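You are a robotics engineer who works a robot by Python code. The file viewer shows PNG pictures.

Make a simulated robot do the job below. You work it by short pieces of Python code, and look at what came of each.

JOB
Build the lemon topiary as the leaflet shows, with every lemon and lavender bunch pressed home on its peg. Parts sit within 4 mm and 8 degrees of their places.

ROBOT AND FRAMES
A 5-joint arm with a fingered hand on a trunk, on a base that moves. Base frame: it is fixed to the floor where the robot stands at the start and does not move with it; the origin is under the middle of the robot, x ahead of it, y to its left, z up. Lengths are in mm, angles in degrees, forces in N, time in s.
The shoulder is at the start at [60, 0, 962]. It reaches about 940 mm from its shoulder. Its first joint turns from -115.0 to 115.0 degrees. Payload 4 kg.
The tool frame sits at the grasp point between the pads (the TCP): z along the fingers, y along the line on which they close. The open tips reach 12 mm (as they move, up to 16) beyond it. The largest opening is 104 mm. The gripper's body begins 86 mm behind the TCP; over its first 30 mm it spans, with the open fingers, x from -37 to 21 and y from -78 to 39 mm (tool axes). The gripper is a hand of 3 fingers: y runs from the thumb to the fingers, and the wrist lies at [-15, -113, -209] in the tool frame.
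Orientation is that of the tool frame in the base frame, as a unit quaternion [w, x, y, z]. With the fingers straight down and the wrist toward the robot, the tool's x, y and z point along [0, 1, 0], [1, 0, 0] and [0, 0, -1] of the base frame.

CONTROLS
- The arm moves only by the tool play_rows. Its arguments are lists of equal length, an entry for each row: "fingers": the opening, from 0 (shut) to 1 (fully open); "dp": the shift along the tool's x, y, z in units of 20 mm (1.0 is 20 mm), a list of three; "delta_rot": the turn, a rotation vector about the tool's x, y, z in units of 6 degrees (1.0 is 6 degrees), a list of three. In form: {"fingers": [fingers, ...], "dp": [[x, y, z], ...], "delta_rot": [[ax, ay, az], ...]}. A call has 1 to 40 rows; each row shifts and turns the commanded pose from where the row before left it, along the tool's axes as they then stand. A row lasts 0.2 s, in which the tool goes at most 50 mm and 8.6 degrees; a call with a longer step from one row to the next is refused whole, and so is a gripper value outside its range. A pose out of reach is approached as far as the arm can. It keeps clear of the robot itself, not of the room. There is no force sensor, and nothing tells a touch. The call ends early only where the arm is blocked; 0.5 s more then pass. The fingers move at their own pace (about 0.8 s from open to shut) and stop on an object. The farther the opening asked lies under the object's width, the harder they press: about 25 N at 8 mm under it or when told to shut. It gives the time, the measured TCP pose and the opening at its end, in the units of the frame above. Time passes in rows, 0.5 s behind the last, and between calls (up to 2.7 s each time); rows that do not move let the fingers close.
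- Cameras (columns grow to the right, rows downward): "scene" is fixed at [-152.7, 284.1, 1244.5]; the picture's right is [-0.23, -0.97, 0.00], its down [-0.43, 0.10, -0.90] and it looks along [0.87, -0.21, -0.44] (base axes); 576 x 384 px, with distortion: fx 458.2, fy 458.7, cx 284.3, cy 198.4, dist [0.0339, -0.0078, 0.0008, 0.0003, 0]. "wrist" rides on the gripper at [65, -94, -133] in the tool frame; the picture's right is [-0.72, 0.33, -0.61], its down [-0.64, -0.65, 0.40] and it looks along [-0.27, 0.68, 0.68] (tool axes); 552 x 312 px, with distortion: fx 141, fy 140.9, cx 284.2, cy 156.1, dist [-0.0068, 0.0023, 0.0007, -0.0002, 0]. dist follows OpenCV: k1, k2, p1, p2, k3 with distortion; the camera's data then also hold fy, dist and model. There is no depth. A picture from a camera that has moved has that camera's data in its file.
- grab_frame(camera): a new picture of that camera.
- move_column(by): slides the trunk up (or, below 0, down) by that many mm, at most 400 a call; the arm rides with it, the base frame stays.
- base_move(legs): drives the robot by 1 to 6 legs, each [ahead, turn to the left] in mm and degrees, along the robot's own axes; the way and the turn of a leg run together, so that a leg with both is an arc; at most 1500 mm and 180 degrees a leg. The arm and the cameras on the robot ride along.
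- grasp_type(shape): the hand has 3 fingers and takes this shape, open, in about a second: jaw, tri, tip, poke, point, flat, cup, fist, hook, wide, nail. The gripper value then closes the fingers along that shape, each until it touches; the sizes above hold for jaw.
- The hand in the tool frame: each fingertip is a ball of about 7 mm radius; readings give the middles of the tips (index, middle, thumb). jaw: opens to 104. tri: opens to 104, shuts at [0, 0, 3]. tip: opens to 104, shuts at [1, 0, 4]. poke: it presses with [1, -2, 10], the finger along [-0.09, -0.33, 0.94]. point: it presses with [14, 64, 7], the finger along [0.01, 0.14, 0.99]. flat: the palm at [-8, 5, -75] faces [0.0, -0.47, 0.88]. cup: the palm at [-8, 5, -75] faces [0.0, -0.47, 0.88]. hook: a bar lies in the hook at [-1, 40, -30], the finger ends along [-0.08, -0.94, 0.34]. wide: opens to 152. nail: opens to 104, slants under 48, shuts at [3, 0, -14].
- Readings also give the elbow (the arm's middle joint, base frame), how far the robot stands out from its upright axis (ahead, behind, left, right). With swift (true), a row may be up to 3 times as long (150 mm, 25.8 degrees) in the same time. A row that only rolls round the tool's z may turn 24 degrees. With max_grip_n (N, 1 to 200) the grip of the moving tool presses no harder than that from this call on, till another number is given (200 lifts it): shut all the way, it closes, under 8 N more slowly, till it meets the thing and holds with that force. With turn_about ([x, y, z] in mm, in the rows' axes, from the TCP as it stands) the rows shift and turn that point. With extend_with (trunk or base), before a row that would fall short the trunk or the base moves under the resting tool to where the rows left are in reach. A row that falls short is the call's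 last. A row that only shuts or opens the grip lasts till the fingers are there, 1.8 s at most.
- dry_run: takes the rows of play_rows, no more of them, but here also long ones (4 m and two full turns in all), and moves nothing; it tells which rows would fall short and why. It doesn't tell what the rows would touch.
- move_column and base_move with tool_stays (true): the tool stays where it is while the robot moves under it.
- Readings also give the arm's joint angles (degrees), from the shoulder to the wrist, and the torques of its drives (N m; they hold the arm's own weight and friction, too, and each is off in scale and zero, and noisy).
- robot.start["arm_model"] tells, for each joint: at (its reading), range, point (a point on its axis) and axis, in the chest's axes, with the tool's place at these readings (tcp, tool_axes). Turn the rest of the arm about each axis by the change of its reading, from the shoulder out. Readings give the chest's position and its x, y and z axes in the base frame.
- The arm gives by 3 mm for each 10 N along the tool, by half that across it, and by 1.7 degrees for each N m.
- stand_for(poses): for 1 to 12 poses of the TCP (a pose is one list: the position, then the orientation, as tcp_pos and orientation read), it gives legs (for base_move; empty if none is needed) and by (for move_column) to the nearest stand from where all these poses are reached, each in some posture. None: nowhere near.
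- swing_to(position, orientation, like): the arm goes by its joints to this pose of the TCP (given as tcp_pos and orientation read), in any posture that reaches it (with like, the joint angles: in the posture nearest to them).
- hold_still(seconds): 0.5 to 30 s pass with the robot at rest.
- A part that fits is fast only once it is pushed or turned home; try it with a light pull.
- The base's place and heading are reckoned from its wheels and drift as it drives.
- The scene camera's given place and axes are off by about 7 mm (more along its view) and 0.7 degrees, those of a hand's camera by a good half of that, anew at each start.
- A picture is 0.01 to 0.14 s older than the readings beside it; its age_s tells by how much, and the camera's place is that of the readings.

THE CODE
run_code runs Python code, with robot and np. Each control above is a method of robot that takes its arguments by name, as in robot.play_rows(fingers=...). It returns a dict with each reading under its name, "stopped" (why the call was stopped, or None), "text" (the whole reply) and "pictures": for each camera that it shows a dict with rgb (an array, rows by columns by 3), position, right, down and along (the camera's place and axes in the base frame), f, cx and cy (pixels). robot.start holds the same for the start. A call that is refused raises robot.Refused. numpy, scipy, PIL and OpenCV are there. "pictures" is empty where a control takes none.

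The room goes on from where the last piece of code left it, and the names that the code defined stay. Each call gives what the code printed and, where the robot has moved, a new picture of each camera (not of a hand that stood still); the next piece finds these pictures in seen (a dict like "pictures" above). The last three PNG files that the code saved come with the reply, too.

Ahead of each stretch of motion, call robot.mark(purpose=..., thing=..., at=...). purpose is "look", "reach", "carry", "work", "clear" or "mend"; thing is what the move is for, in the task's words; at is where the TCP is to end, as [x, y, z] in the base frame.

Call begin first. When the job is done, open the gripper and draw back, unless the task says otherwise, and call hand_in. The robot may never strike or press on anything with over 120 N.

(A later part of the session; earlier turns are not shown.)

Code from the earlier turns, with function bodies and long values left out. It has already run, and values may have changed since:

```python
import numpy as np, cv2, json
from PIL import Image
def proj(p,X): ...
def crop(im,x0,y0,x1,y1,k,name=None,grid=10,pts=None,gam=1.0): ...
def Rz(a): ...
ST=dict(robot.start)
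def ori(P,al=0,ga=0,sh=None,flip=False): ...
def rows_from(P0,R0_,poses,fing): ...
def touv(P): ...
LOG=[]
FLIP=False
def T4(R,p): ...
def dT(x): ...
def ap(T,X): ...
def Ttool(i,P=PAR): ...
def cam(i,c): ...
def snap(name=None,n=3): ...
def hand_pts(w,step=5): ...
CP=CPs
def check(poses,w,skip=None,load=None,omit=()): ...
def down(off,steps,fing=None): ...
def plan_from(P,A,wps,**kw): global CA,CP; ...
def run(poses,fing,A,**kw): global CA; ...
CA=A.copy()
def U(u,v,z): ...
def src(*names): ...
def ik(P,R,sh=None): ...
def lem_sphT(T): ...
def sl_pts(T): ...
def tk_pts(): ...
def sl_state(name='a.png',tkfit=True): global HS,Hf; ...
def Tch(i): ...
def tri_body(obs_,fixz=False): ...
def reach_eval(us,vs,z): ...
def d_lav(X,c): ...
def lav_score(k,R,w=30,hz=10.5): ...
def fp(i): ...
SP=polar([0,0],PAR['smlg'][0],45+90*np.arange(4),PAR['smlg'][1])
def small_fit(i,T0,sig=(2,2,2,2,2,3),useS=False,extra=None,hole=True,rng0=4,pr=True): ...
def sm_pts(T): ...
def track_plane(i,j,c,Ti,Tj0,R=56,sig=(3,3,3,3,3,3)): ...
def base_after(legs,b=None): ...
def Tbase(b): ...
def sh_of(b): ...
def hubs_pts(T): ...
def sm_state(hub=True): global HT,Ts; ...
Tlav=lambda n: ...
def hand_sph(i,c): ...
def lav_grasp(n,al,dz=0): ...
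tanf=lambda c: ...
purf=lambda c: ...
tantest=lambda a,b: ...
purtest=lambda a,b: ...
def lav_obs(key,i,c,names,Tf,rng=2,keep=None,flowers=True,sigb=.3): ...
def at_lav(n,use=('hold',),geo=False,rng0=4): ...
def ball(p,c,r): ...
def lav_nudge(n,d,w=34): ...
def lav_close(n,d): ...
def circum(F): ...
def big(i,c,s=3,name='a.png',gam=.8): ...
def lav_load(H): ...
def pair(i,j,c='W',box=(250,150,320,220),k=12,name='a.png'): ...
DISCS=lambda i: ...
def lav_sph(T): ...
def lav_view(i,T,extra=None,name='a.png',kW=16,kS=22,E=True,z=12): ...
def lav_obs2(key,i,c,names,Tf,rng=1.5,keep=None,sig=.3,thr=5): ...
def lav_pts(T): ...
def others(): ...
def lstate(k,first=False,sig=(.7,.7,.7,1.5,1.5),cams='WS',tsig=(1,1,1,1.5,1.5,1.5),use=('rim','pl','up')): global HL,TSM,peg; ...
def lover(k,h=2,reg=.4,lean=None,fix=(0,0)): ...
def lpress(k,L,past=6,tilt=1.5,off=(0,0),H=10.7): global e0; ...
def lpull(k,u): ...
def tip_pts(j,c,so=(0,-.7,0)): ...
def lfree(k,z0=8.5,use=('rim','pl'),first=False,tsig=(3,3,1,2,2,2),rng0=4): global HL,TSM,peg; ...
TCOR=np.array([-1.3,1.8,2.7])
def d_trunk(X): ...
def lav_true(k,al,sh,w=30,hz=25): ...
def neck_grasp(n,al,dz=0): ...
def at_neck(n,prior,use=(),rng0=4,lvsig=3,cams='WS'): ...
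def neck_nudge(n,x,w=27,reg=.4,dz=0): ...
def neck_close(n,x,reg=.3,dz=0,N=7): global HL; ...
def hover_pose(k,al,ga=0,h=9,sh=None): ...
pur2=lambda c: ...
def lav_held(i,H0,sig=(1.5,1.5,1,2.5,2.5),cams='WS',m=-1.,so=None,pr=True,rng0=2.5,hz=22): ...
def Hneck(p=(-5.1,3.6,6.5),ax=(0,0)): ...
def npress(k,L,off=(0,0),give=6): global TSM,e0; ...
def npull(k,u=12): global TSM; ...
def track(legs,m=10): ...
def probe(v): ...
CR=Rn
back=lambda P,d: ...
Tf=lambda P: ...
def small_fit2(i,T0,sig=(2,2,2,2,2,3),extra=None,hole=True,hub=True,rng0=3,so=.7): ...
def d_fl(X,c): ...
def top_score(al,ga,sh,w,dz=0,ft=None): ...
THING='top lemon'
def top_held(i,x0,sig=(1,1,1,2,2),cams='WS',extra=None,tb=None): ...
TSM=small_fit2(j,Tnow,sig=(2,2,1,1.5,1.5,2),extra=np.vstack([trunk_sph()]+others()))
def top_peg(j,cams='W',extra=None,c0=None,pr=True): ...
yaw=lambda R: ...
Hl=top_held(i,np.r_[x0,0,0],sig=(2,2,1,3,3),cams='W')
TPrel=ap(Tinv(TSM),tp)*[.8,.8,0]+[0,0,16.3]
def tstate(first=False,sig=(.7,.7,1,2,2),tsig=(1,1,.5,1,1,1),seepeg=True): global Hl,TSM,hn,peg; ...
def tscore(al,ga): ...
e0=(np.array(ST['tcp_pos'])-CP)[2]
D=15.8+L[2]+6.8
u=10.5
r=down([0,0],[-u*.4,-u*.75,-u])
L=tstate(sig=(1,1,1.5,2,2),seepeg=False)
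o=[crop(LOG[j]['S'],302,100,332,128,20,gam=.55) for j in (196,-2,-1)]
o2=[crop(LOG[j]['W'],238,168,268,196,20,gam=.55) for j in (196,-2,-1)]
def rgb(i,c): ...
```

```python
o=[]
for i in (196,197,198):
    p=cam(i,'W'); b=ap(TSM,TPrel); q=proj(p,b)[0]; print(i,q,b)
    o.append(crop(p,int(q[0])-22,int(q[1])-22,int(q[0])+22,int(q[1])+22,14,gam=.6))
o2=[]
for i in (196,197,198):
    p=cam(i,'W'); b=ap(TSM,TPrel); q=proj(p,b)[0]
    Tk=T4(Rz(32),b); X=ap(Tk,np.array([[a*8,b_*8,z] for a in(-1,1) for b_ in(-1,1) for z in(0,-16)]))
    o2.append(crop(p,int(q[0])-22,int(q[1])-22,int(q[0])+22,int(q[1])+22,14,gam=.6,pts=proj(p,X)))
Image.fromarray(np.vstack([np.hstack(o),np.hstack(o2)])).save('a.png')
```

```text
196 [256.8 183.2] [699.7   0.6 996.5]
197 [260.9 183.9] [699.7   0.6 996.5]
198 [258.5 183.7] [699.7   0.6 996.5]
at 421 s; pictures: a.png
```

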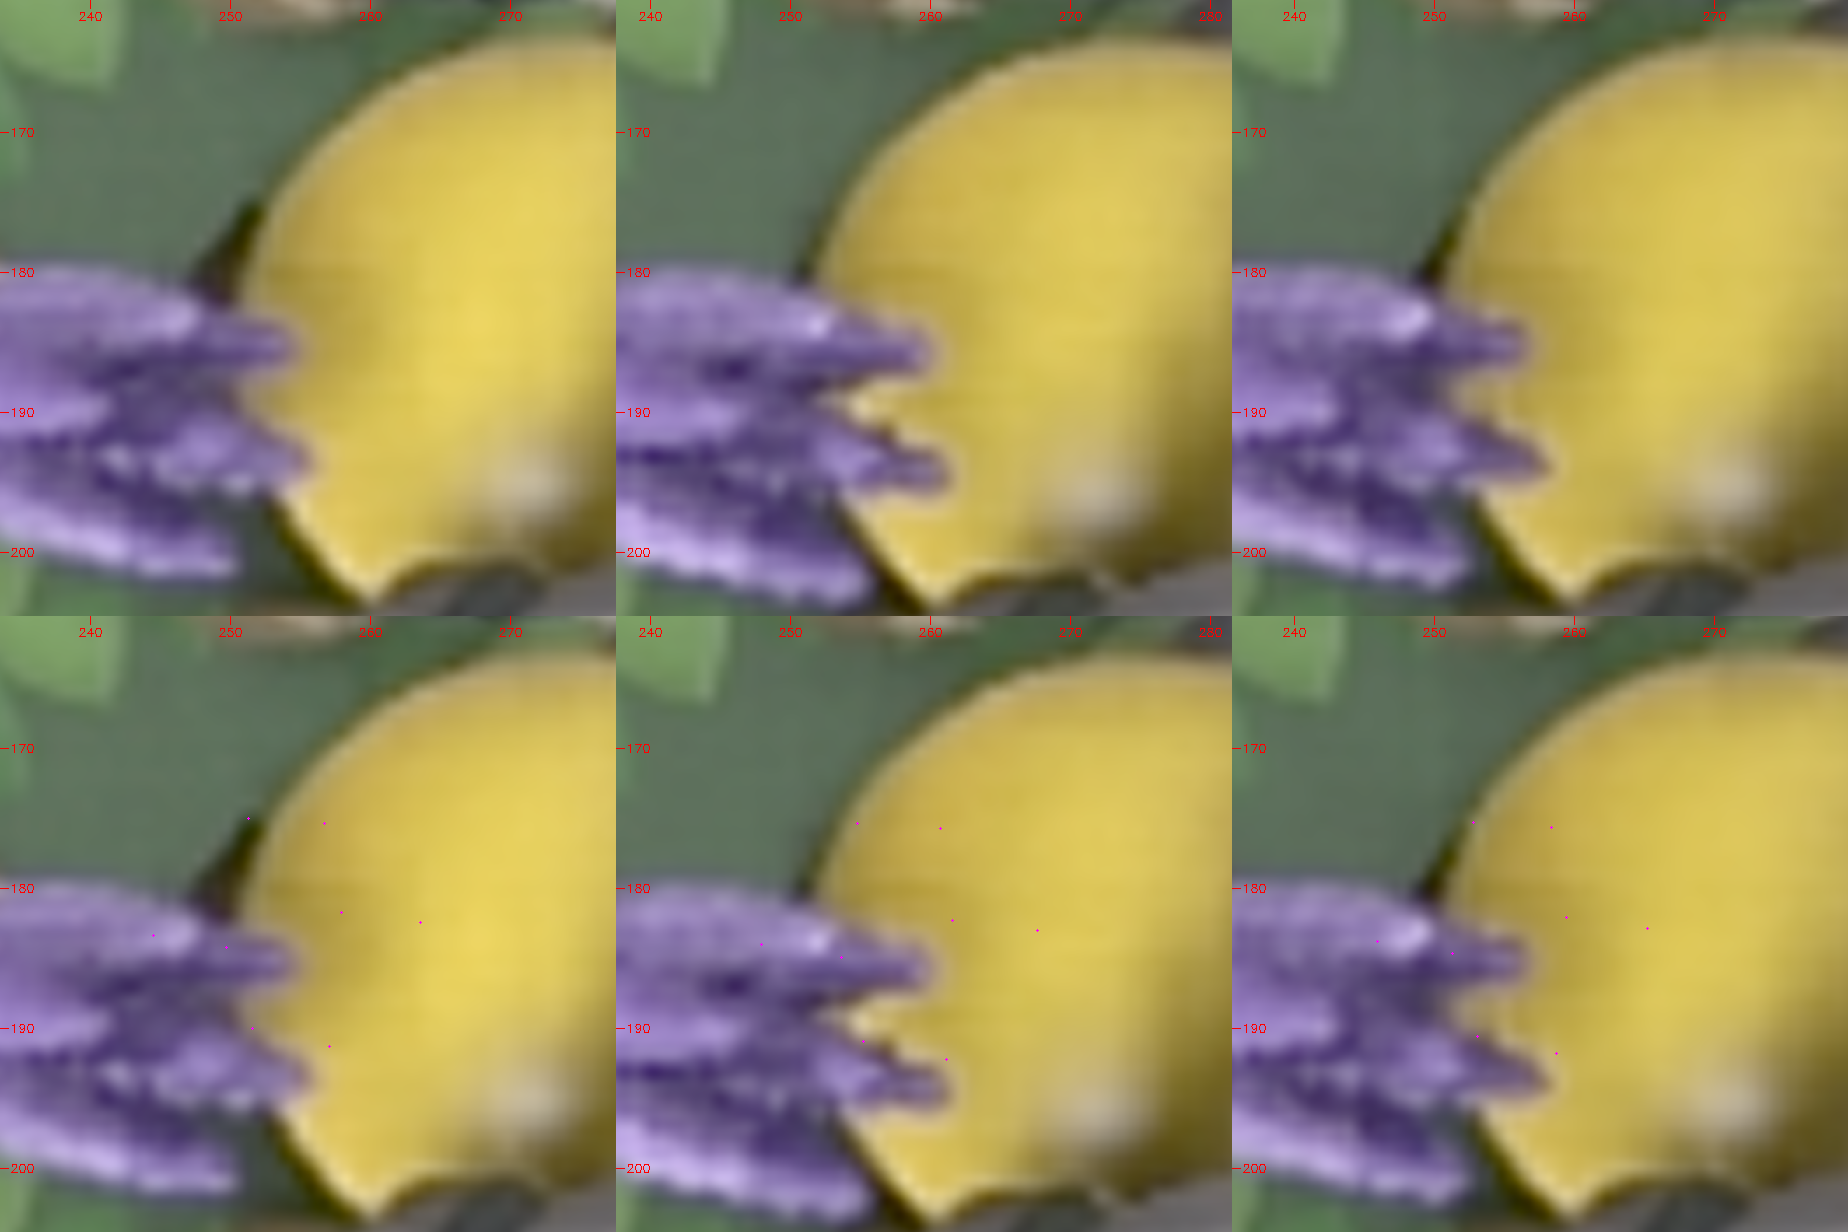

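```python
G=[np.asarray(robot.grab_frame(camera='scene')['pictures']['scene']['rgb'],float) for _ in range(8)]
now=np.mean(G,0)
fr={i:np.asarray(rgb(i,'S'),float) for i in (193,194,195,196,197,198)}; fr['now']=now
ref=lambda A:A[117:126,317:325].mean()
np.set_printoptions(linewidth=220)
for k,A in fr.items():
    g=150/ref(A)
    print(k, round(g,2))
    for x in (313,314,315):
        print('   ',x,np.round(A[104:122,x].mean(1)*g).astype(int))
def cr(A,k=22):
    a=A[102:124,306:322]*150/ref(A); a=(np.clip(a/255,0,1)**.5*255).astype(np.uint8)
    return np.asarray(Image.fromarray(a).resize((16*k,22*k),Image.BICUBIC))
Image.fromarray(np.hstack([cr(fr[k]) for k in (194,195,196,197,'now')])).save('a.png')
```

```text
193 1.13
    313 [121 110 108  91  87  79  75  74  67  54  44  44  36  36  35  35  37  53]
    314 [ 81 102 125 110  96  96  95  90  70  42  28  29  37  39  33  33  41  55]
    315 [ 88 107 139 126 110 110 111 101  72  42  29  45  82  88  77  75  83  79]
194 1.15
    313 [116  77  65  62  60  53  48  47  44  36  33  35  31  31  33  33  35  50]
    314 [58 54 67 71 66 63 60 59 52 36 26 28 36 38 34 33 39 54]
    315 [85 68 74 84 76 71 70 69 59 41 28 43 78 85 76 75 80 77]
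195 1.19
    313 [124  82  53  51  51  43  40  38  36  29  27  30  27  26  25  27  33  49]
    314 [61 52 55 62 58 54 50 48 39 27 23 25 33 37 32 32 39 52]
    315 [82 61 60 73 69 62 59 57 43 30 24 42 77 85 77 75 80 78]
196 1.19
    313 [62 60 60 56 49 43 35 35 31 21 19 23 22 23 22 19 28 47]
    314 [63 59 57 57 48 40 37 38 29 17 15 18 29 34 30 31 38 50]
    315 [78 71 64 62 58 44 41 39 29 18 15 36 72 84 77 80 80 76]
197 1.18
    313 [80 71 66 60 57 53 50 47 38 20 14 18 15 13 15 19 26 41]
    314 [81 75 67 60 57 52 48 47 43 23 10 15 37 46 48 51 50 58]
    315 [ 94  86  75  67  64  56  52  52  50  29  13  44  96 108 100  90  89  88]
198 1.15
    313 [66 61 56 50 47 50 42 21 16 17 17 20 18 21 19 17 28 45]
    314 [69 65 56 50 48 49 50 26 14 14 13 20 45 55 50 43 51 63]
    315 [ 81  76  61  54  54  50  49  33  14  12  14  46  95 106  96  87  90  88]
now 1.15
    313 [66 62 56 50 48 50 42 21 15 17 17 19 19 21 18 16 28 45]
    314 [69 65 57 50 48 49 50 27 14 14 13 20 44 54 50 43 51 62]
    315 [ 81  75  60  54  54  50  50  32  14  11  14  47  94 105  96  88  89  88]
at 421 s; pictures: a.png
```

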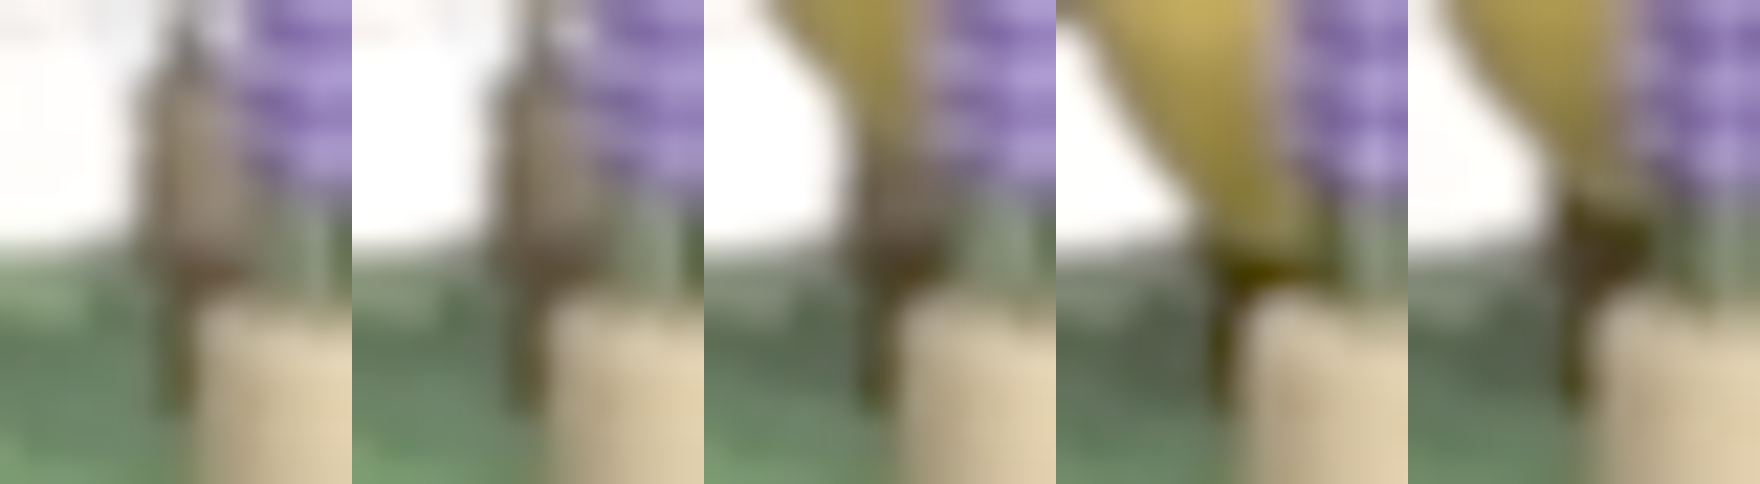

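```python
robot.mark(purpose='work',thing='top lemon',at=[float(x) for x in CP+[0,0,4.5]])
down((0,0),[-2.5,-4.5])
snap('pulled more'); L=tstate(seepeg=False)
i=len(LOG)-1; fr[i]=np.asarray(rgb(i,'S'),float)
for k in (196,198,i):
    A=fr[k]; g=150/ref(A); print(k)
    for x in (313,314,315): print('   ',x,np.round(A[104:122,x].mean(1)*g).astype(int))
Image.fromarray(np.hstack([cr(fr[k]) for k in (195,196,197,198,i)])).save('b.png')
```

```text
t 421.2 stop None tcp [ 700.4    7.1 1043.4] err [1.2 0.8 1.4] rot err [-0.23, 0.22, 0.08] w 44.8 q [13.2, -5.4, 0.0, 112.9, 0.0, 46.4, -29.7] chest [225.3, -80.2, 1000.8]
{'rim': 54, 'pl': [0, 29, 0, 12, 29, 17], 'up': [21, 0, 0, 32]} n199 [3.53, 4.45, 0.3, 0.68, -0.19, -0.17] +- [0.25, 0.29, 0.45, 0.07, 0.07, 0.07]
(32, 0) 48 [] [(15, 2), (19, 4), (31, 2), (27, 8), (0, 0), (0, 0), (27, 2), (30, 6)] [-0.1 -1.6  0. ] ts199 [0.09, -0.1, -0.05, -0.0, 0.17, 0.09] +- [0.1, 0.14, 0.34, 0.24, 0.21, 0.18]
48 30 [0.24, 0.26] [-0.2 -2.   0.1] [-0.4] hl199 [-0.46, 1.02, 6.56, 4.72, 4.17] +- [0.18, 0.29, 0.38, 1.3, 1.06]
HOLE - PEG [-1.6  1.  -8.5] lean [ 5.4 -0.8] tier {'top': array([700.8,   0.2, 980.2]), 'lean': array([-0.6,  0.1]), 'yaw': 32.3} peg [ 699.9    0.6 1012.3] F [ 0.3 -0.4 -1.2]
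fingers to bunches now / at home [[3.5, 8.9, 10.9, 0.3], [3.3, 7.3, 10.9, 0.3]]
196
    313 [62 60 60 56 49 43 35 35 31 21 19 23 22 23 22 19 28 47]
    314 [63 59 57 57 48 40 37 38 29 17 15 18 29 34 30 31 38 50]
    315 [78 71 64 62 58 44 41 39 29 18 15 36 72 84 77 80 80 76]
198
    313 [66 61 56 50 47 50 42 21 16 17 17 20 18 21 19 17 28 45]
    314 [69 65 56 50 48 49 50 26 14 14 13 20 45 55 50 43 51 63]
    315 [ 81  76  61  54  54  50  49  33  14  12  14  46  95 106  96  87  90  88]
199
    313 [62 58 55 55 48 26 17 19 20 22 19 20 21 23 23 21 34 49]
    314 [63 60 54 54 56 33 18 16 18 18 15 21 45 56 59 53 62 72]
    315 [ 73  68  58  60  63  36  16  17  18  17  17  48  92 105 100  92  94  92]
at 421 s; pictures: scene, wrist, a.png, b.png
```

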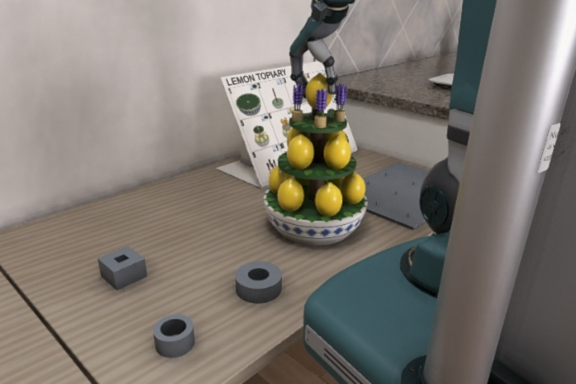

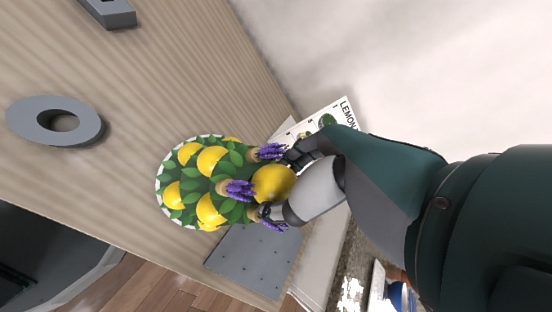

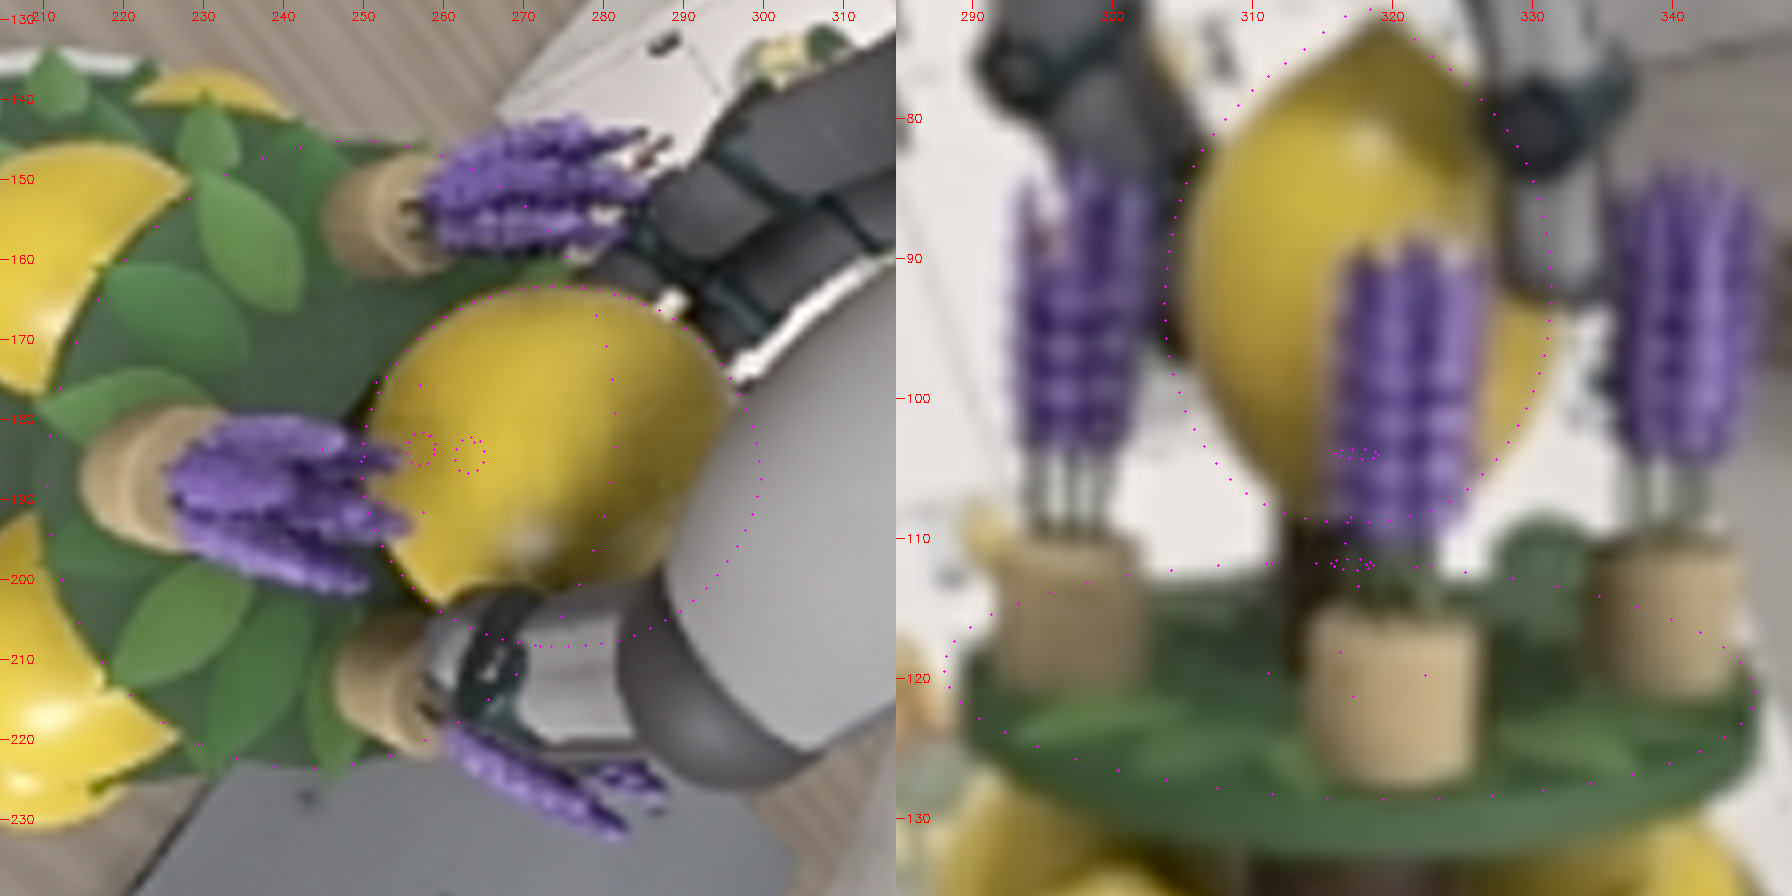

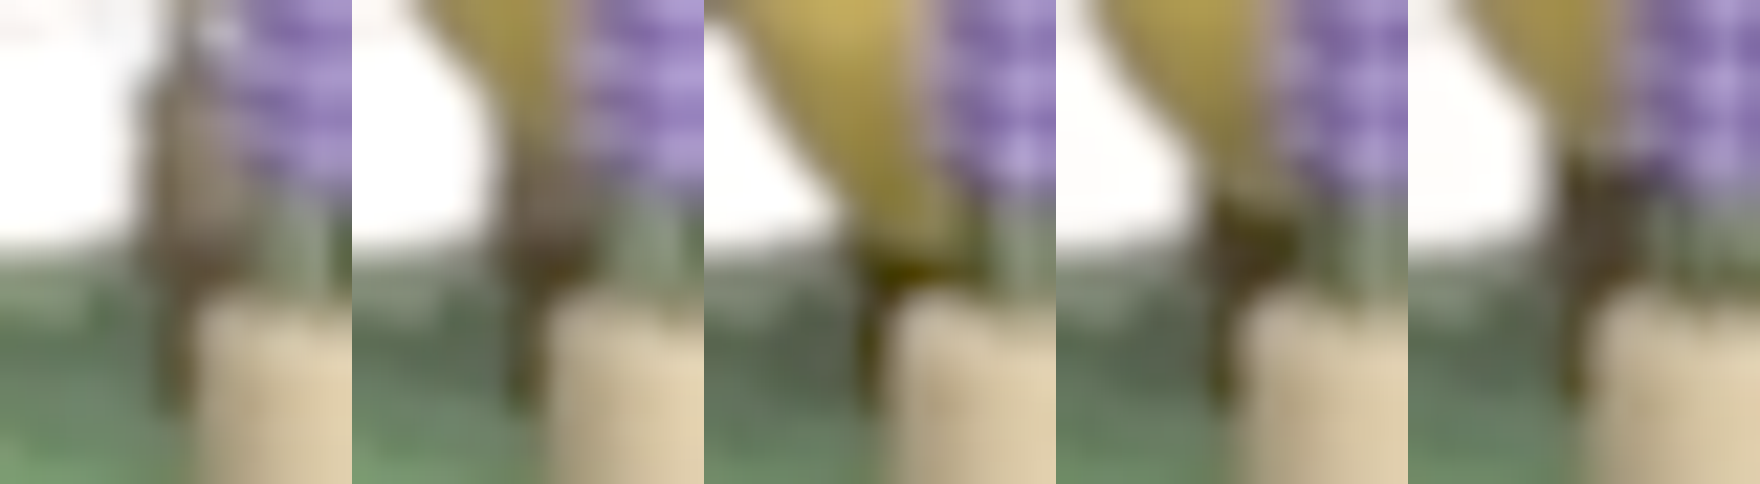

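```python
robot.mark(purpose='work',thing='top lemon',at=[float(x) for x in CP+[0,0,-12]])
down((0,0),[3,6.5,9.5,11.2,12])
snap('reseated'); L=tstate(seepeg=False)
i=len(LOG)-1; fr[i]=np.asarray(rgb(i,'S'),float)
Image.fromarray(np.hstack([cr(fr[k]) for k in (197,198,199,i)])).save('b.png')
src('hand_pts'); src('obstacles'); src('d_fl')
```

```text
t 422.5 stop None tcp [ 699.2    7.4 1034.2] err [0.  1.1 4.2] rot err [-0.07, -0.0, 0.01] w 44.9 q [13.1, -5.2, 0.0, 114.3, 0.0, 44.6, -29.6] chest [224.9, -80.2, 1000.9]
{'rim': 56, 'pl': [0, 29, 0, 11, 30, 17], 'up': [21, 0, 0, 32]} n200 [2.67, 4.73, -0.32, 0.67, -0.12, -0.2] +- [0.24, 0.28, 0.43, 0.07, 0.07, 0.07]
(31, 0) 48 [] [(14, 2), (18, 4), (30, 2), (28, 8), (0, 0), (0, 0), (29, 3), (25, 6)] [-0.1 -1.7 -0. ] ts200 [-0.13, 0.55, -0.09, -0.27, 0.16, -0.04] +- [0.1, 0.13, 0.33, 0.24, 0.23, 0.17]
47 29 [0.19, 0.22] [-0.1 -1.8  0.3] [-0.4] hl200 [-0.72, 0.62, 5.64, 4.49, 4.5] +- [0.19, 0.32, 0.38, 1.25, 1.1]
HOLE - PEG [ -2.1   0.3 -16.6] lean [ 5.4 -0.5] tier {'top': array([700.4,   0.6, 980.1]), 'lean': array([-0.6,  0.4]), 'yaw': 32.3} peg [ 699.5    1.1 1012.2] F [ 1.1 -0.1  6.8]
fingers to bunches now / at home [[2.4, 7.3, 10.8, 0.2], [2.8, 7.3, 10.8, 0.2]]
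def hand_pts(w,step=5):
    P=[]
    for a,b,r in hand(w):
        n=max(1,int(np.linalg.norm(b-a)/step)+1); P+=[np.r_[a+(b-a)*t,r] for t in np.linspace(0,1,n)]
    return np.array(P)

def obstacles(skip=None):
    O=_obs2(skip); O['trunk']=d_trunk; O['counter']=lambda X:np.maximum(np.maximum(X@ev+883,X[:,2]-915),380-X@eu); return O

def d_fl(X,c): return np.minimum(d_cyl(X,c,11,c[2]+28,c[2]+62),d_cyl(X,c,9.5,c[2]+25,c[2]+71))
at 423 s; pictures: scene, wrist, a.png, b.png
```

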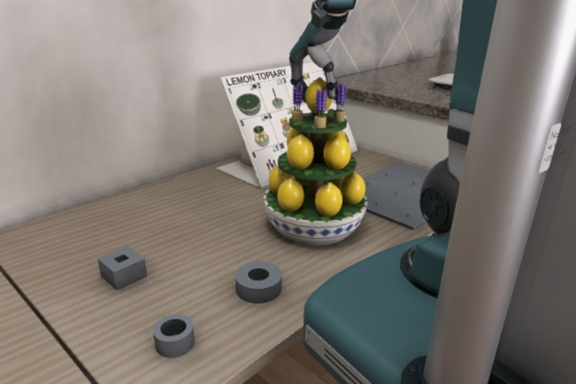

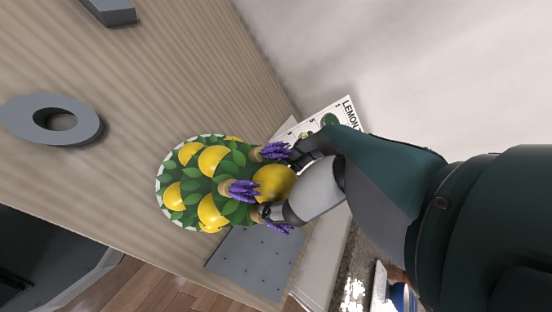

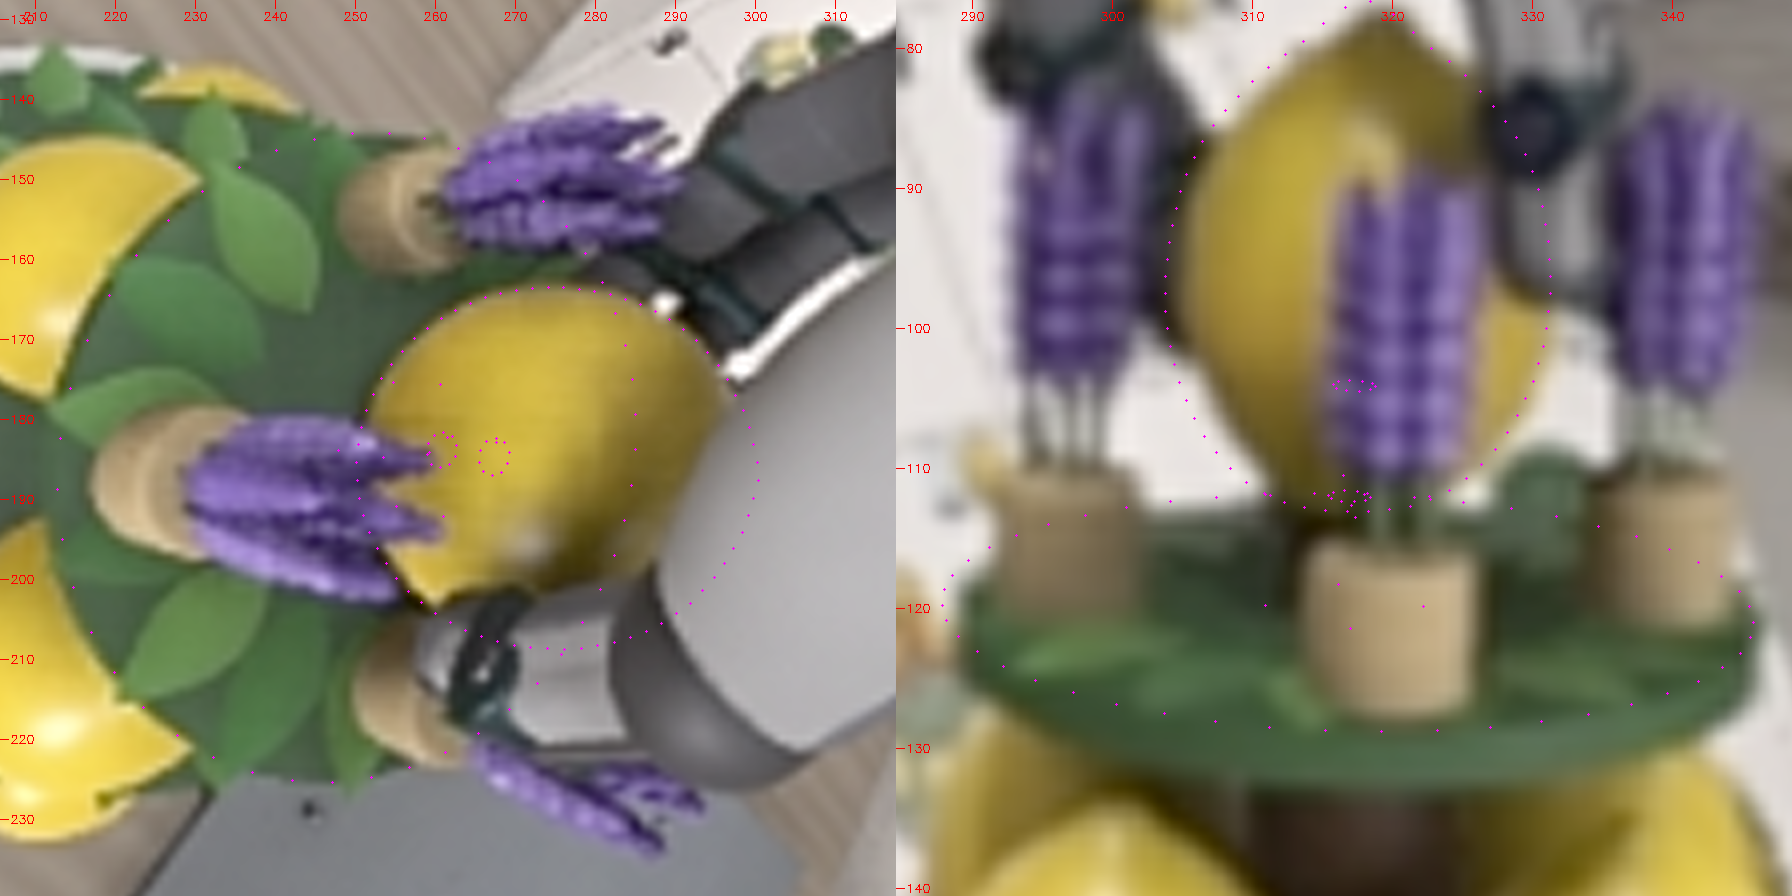

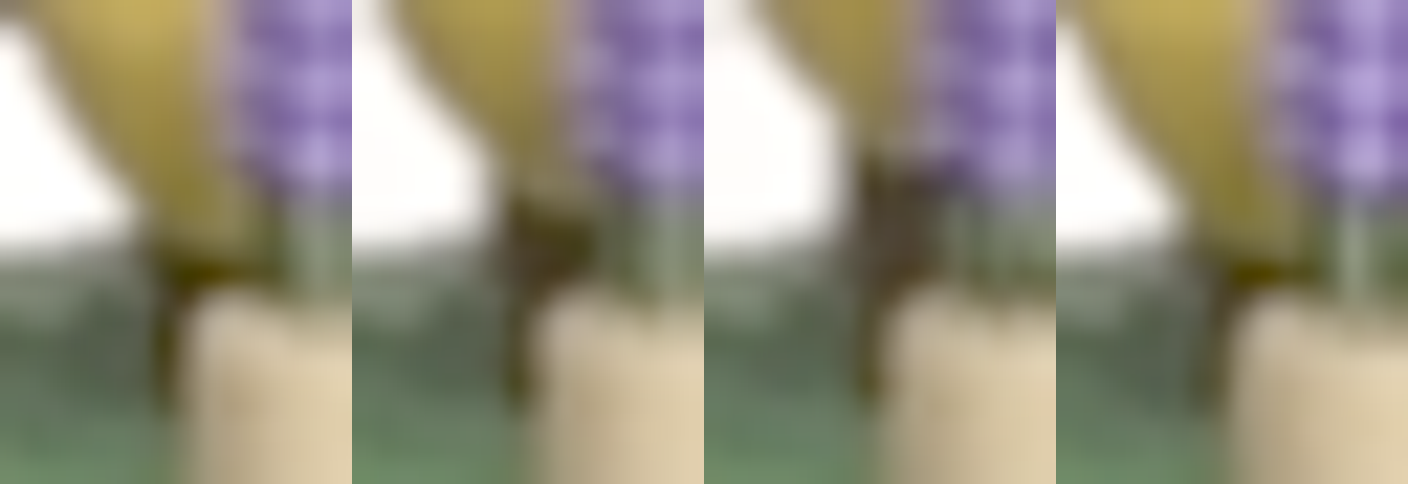

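```python
i=len(LOG)-1; T=Ttool(i); Tl=T@Hl; LS=lem_sphT(Tl)
print('lemon', Tl[:3,3], 'LS',LS.shape, LS[:,3].max())
cs=ap(TSM,SP*[1,1,0])
for w in (46,50,53,56,60,70):
    Hs=hand_pts(w,3); X0=ap(T,Hs[:,:3]+TCOR); row=[]
    for dz in (0,3,10,20,30,45,60):
        X=X0+[0,0,dz]
        dl=(np.linalg.norm(X[:,None]-LS[None,:,:3],axis=2)-LS[None,:,3]-Hs[:,3,None]).min()
        db=[round(float((d_fl(X,c)-Hs[:,3]).min()),1) for c in cs]
        row.append((dz,round(float(dl),1),min(db)))
    print(w,row)
print(touv(CP), CA, ST.keys() if isinstance(ST,dict) else ST)
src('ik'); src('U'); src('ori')
```

```text
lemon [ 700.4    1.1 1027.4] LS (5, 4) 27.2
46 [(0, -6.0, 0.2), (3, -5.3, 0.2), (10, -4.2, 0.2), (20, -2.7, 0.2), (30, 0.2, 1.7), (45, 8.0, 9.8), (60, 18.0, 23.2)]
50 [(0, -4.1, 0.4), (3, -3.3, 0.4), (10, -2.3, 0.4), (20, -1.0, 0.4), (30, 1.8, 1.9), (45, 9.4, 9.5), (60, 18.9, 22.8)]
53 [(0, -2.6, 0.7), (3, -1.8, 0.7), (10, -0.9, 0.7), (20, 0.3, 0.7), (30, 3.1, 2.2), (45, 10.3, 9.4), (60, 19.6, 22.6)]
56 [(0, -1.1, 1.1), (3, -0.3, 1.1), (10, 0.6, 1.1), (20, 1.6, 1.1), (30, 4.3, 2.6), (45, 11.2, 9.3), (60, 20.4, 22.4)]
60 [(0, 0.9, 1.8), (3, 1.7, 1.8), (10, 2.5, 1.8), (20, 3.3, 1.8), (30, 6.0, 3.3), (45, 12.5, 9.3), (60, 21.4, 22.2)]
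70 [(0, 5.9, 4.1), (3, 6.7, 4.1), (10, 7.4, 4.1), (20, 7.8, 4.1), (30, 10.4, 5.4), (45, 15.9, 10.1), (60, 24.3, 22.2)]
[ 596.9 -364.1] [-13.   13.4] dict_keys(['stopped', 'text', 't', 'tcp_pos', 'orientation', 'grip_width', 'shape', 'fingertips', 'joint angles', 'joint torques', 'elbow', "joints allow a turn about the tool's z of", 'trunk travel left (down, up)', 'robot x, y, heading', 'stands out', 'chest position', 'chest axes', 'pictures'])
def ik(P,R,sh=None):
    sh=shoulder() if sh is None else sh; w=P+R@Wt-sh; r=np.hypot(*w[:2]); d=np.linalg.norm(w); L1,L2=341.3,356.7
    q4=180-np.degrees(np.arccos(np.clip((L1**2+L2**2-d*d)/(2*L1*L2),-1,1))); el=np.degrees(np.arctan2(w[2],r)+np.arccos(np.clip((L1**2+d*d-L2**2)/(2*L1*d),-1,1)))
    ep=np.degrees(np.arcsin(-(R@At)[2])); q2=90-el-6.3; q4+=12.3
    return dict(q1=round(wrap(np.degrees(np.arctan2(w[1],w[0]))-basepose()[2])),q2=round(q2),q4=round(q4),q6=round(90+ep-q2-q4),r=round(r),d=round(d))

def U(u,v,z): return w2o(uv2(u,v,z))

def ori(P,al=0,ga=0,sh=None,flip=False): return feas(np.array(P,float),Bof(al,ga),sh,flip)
at 423 s; pictures: none, as the robot has not moved
```

```python
P0=CP.copy(); R0=CR.copy()
def mk(Pend,A):
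    pre=[(P0+[0,0,1.5],None),(P0+[0,0,3],None),(P0+[0,0,3],None)]
    pre=[(p,ori(p,*CA,flip=FLIP)) for p,_ in pre]
    ups=[P0+[0,0,d] for d in (8,20,36)]
    pre+=[(p,ori(p,*CA,flip=FLIP)) for p in ups]
    return pre
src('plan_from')
for uv,z,A in (((470,-275),1115,(-13,13.4)),((450,-250),1110,(-13,13.4)),((460,-290),1120,(-13,13.4))):
    Pe=U(*uv,z); print(uv,Pe,ik(Pe,ori(Pe,*A,flip=FLIP)))
```

```text
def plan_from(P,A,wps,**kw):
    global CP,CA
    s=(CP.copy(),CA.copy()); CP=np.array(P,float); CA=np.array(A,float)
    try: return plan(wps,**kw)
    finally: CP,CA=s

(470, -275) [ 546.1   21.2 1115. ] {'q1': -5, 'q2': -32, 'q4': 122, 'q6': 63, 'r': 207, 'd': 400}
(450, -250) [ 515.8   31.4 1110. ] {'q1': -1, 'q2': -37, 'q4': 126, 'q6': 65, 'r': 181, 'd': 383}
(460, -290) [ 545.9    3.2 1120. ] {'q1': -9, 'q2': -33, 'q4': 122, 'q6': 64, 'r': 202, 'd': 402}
at 423 s; pictures: none, as the robot has not moved
```

```python
for uv,z,A in (((570,-260),1125,(-13,13.4)),((560,-240),1120,(-13,13.4)),((560,-240),1120,(-13,5)),((560,-240),1120,(-13,20)),((560,-240),1120,(0,13.4)),((560,-240),1120,(-25,13.4)),((575,-250),1130,(-13,13.4)),((580,-240),1115,(-13,13.4)),((580,-240),1115,(0,13.4))):
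    Pe=U(*uv,z); print(uv,z,A,Pe,ik(Pe,ori(Pe,*A,flip=FLIP)))
for dz in (0,40,70,100):
    Pe=P0+[0,0,dz]; print(dz,ik(Pe,ori(Pe,*CA,flip=FLIP)))
```

```text
(570, -260) 1125 (-13, 13.4) [ 622.1   88.  1125. ] {'q1': 1, 'q2': -16, 'q4': 109, 'q6': 60, 'r': 301, 'd': 463}
(560, -240) 1120 (-13, 13.4) [ 602.8   99.4 1120. ] {'q1': 4, 'q2': -18, 'q4': 112, 'q6': 60, 'r': 288, 'd': 451}
(560, -240) 1120 (-13, 5) [ 602.8   99.4 1120. ] {'q1': 4, 'q2': -23, 'q4': 118, 'q6': 51, 'r': 258, 'd': 423}
(560, -240) 1120 (-13, 20) [ 602.8   99.4 1120. ] {'q1': 5, 'q2': -14, 'q4': 108, 'q6': 66, 'r': 311, 'd': 470}
(560, -240) 1120 (0, 13.4) [ 602.8   99.4 1120. ] {'q1': 1, 'q2': -16, 'q4': 110, 'q6': 62, 'r': 296, 'd': 458}
(560, -240) 1120 (-25, 13.4) [ 602.8   99.4 1120. ] {'q1': 6, 'q2': -23, 'q4': 117, 'q6': 53, 'r': 261, 'd': 425}
(575, -250) 1130 (-13, 13.4) [ 620.9   99.1 1130. ] {'q1': 3, 'q2': -15, 'q4': 108, 'q6': 61, 'r': 305, 'd': 469}
(580, -240) 1115 (-13, 13.4) [ 619.6  110.2 1115. ] {'q1': 4, 'q2': -14, 'q4': 110, 'q6': 58, 'r': 308, 'd': 460}
(580, -240) 1115 (0, 13.4) [ 619.6  110.2 1115. ] {'q1': 2, 'q2': -13, 'q4': 108, 'q6': 61, 'r': 316, 'd': 467}
0 {'q1': -13, 'q2': -5, 'q4': 115, 'q6': 44, 'r': 354, 'd': 437}
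40 {'q1': -13, 'q2': -6, 'q4': 110, 'q6': 51, 'r': 354, 'd': 462}
70 {'q1': -13, 'q2': -7, 'q4': 105, 'q6': 55, 'r': 354, 'd': 482}
100 {'q1': -13, 'q2': -7, 'q4': 100, 'q6': 60, 'r': 354, 'd': 502}
at 423 s; pictures: none, as the robot has not moved
```

```python
Pe=U(578,-235,1128); Ae=(-13,13.4)
pre=[(p,ori(p,*CA,flip=FLIP)) for p in [P0+[0,0,d] for d in (1.5,3,3,7,17,32)]]
post,A_=plan_from(pre[-1][0],CA,[(P0+[-2,2,62],*CA),(P0+[-22,30,90],*CA),(Pe,*Ae)],v=32,ease=False)
post=post[:-1]+[((post[-2][0]+2*Pe)/3,ori((post[-2][0]+2*Pe)/3,*Ae,flip=FLIP)),post[-1]]
poses=pre+post
ws=[56,68,68,68,68,68]+list(np.interp(np.arange(len(post)),[0,1,len(post)-2],[70,85,152]))
Rr=T[:3,:3]
for (P,R),w in zip(poses,ws):
    Hs=hand_pts(w,3); X=(Hs[:,:3]+TCOR)@R.T+P+[.8,.8,1.5]
    dl=(np.linalg.norm(X[:,None]-LS[None,:,:3],axis=2)-LS[None,:,3]-Hs[:,3,None]).min()
    db=[round(float((d_fl(X,c)-Hs[:,3]).min()),1) for c in cs]
    print(np.round(P,1),round(w),round(float(dl),1),db)
print(check(poses,ws))
fing=[min(1,w/152) for w in ws]
r=robot.dry_run(**rows_from(CP,CR,poses,fing)); print(r['text'])
```

```text
[ 699.2    6.3 1031.5] 56 -3.1 [3.0, 4.6, 13.6, 5.5]
[ 699.2    6.3 1033. ] 68 3.2 [6.1, 5.6, 14.2, 8.3]
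[ 699.2    6.3 1033. ] 68 3.2 [6.1, 5.6, 14.2, 8.3]
[ 699.2    6.3 1037. ] 68 4.5 [6.3, 6.5, 14.2, 8.3]
[ 699.2    6.3 1047. ] 68 8.5 [6.3, 10.8, 15.7, 8.3]
[ 699.2    6.3 1062. ] 68 12.7 [6.9, 16.9, 20.2, 9.8]
[ 697.3    8.2 1091.1] 70 27.1 [19.9, 40.6, 43.9, 26.1]
[ 686.6   23.1 1112.9] 85 49.5 [38.0, 61.7, 73.3, 55.1]
[ 670.4   45.4 1121.9] 102 70.1 [52.5, 74.5, 97.4, 83.3]
[ 652.5   68.2 1125.5] 118 93.9 [69.8, 87.8, 119.4, 113.4]
[ 634.    90.9 1127.4] 135 121.6 [95.7, 103.6, 140.9, 146.0]
[ 621.5  105.9 1127.8] 152 139.9 [117.1, 115.8, 155.2, 169.9]
[ 615.3  113.3 1128. ] 152 145.1 [126.7, 120.5, 161.6, 180.5]
{'trunk': 21, 'upper': 49, 'top': 30, 'on2': 11, 'on1': 7, 'on3': 0, 'on0': -1}
every row is in reach
fingertips at the last pose, as now bent (base frame): [[630.0, 140.0, 1117.0], [642.0, 129.0, 1122.0], [598.0, 90.0, 1133.0]]
at 423 s; pictures: scene, wrist
```

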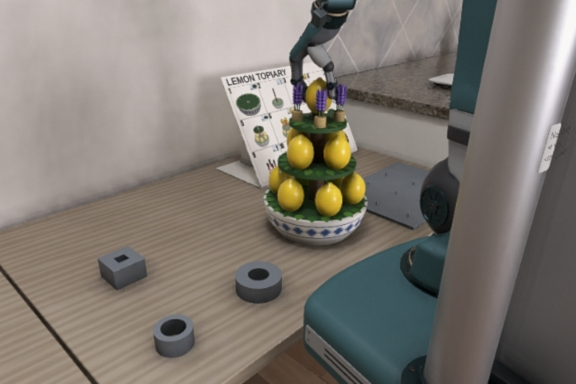

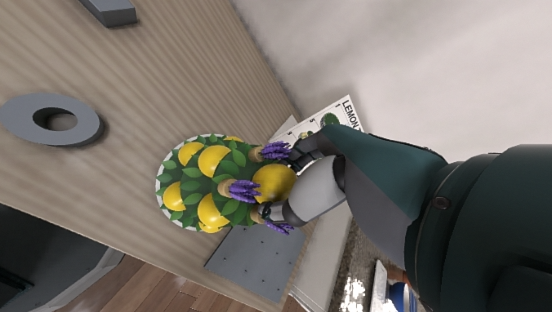

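```python
robot.mark(purpose='clear',thing='top lemon',at=[float(x) for x in Pe])
r=run(poses,fing,Ae)
snap('clear')
i=len(LOG)-1
Image.fromarray(crop(LOG[i]['S'],250,60,380,250,7,gam=.85)).save('a.png')
p=cam(i,'W'); q=proj(p,[700,0,950])[0]; print(q)
Image.fromarray(crop(p,int(q[0])-70,int(q[1])-60,int(q[0])+70,int(q[1])+60,9,gam=.85)).save('b.png')
```

```text
t 426.2 stop None tcp [ 616.3  115.9 1127.5] err [ 1.   2.6 -0.5] rot err [0.0, -0.1, 0.15] w 150.6 q [-5.4, -14.5, 0.0, 107.6, 0.0, 60.6, -29.5] chest [225.3, -80.1, 1000.8]
[256.1 224.5]
at 426 s; pictures: scene, wrist, a.png, b.png
```

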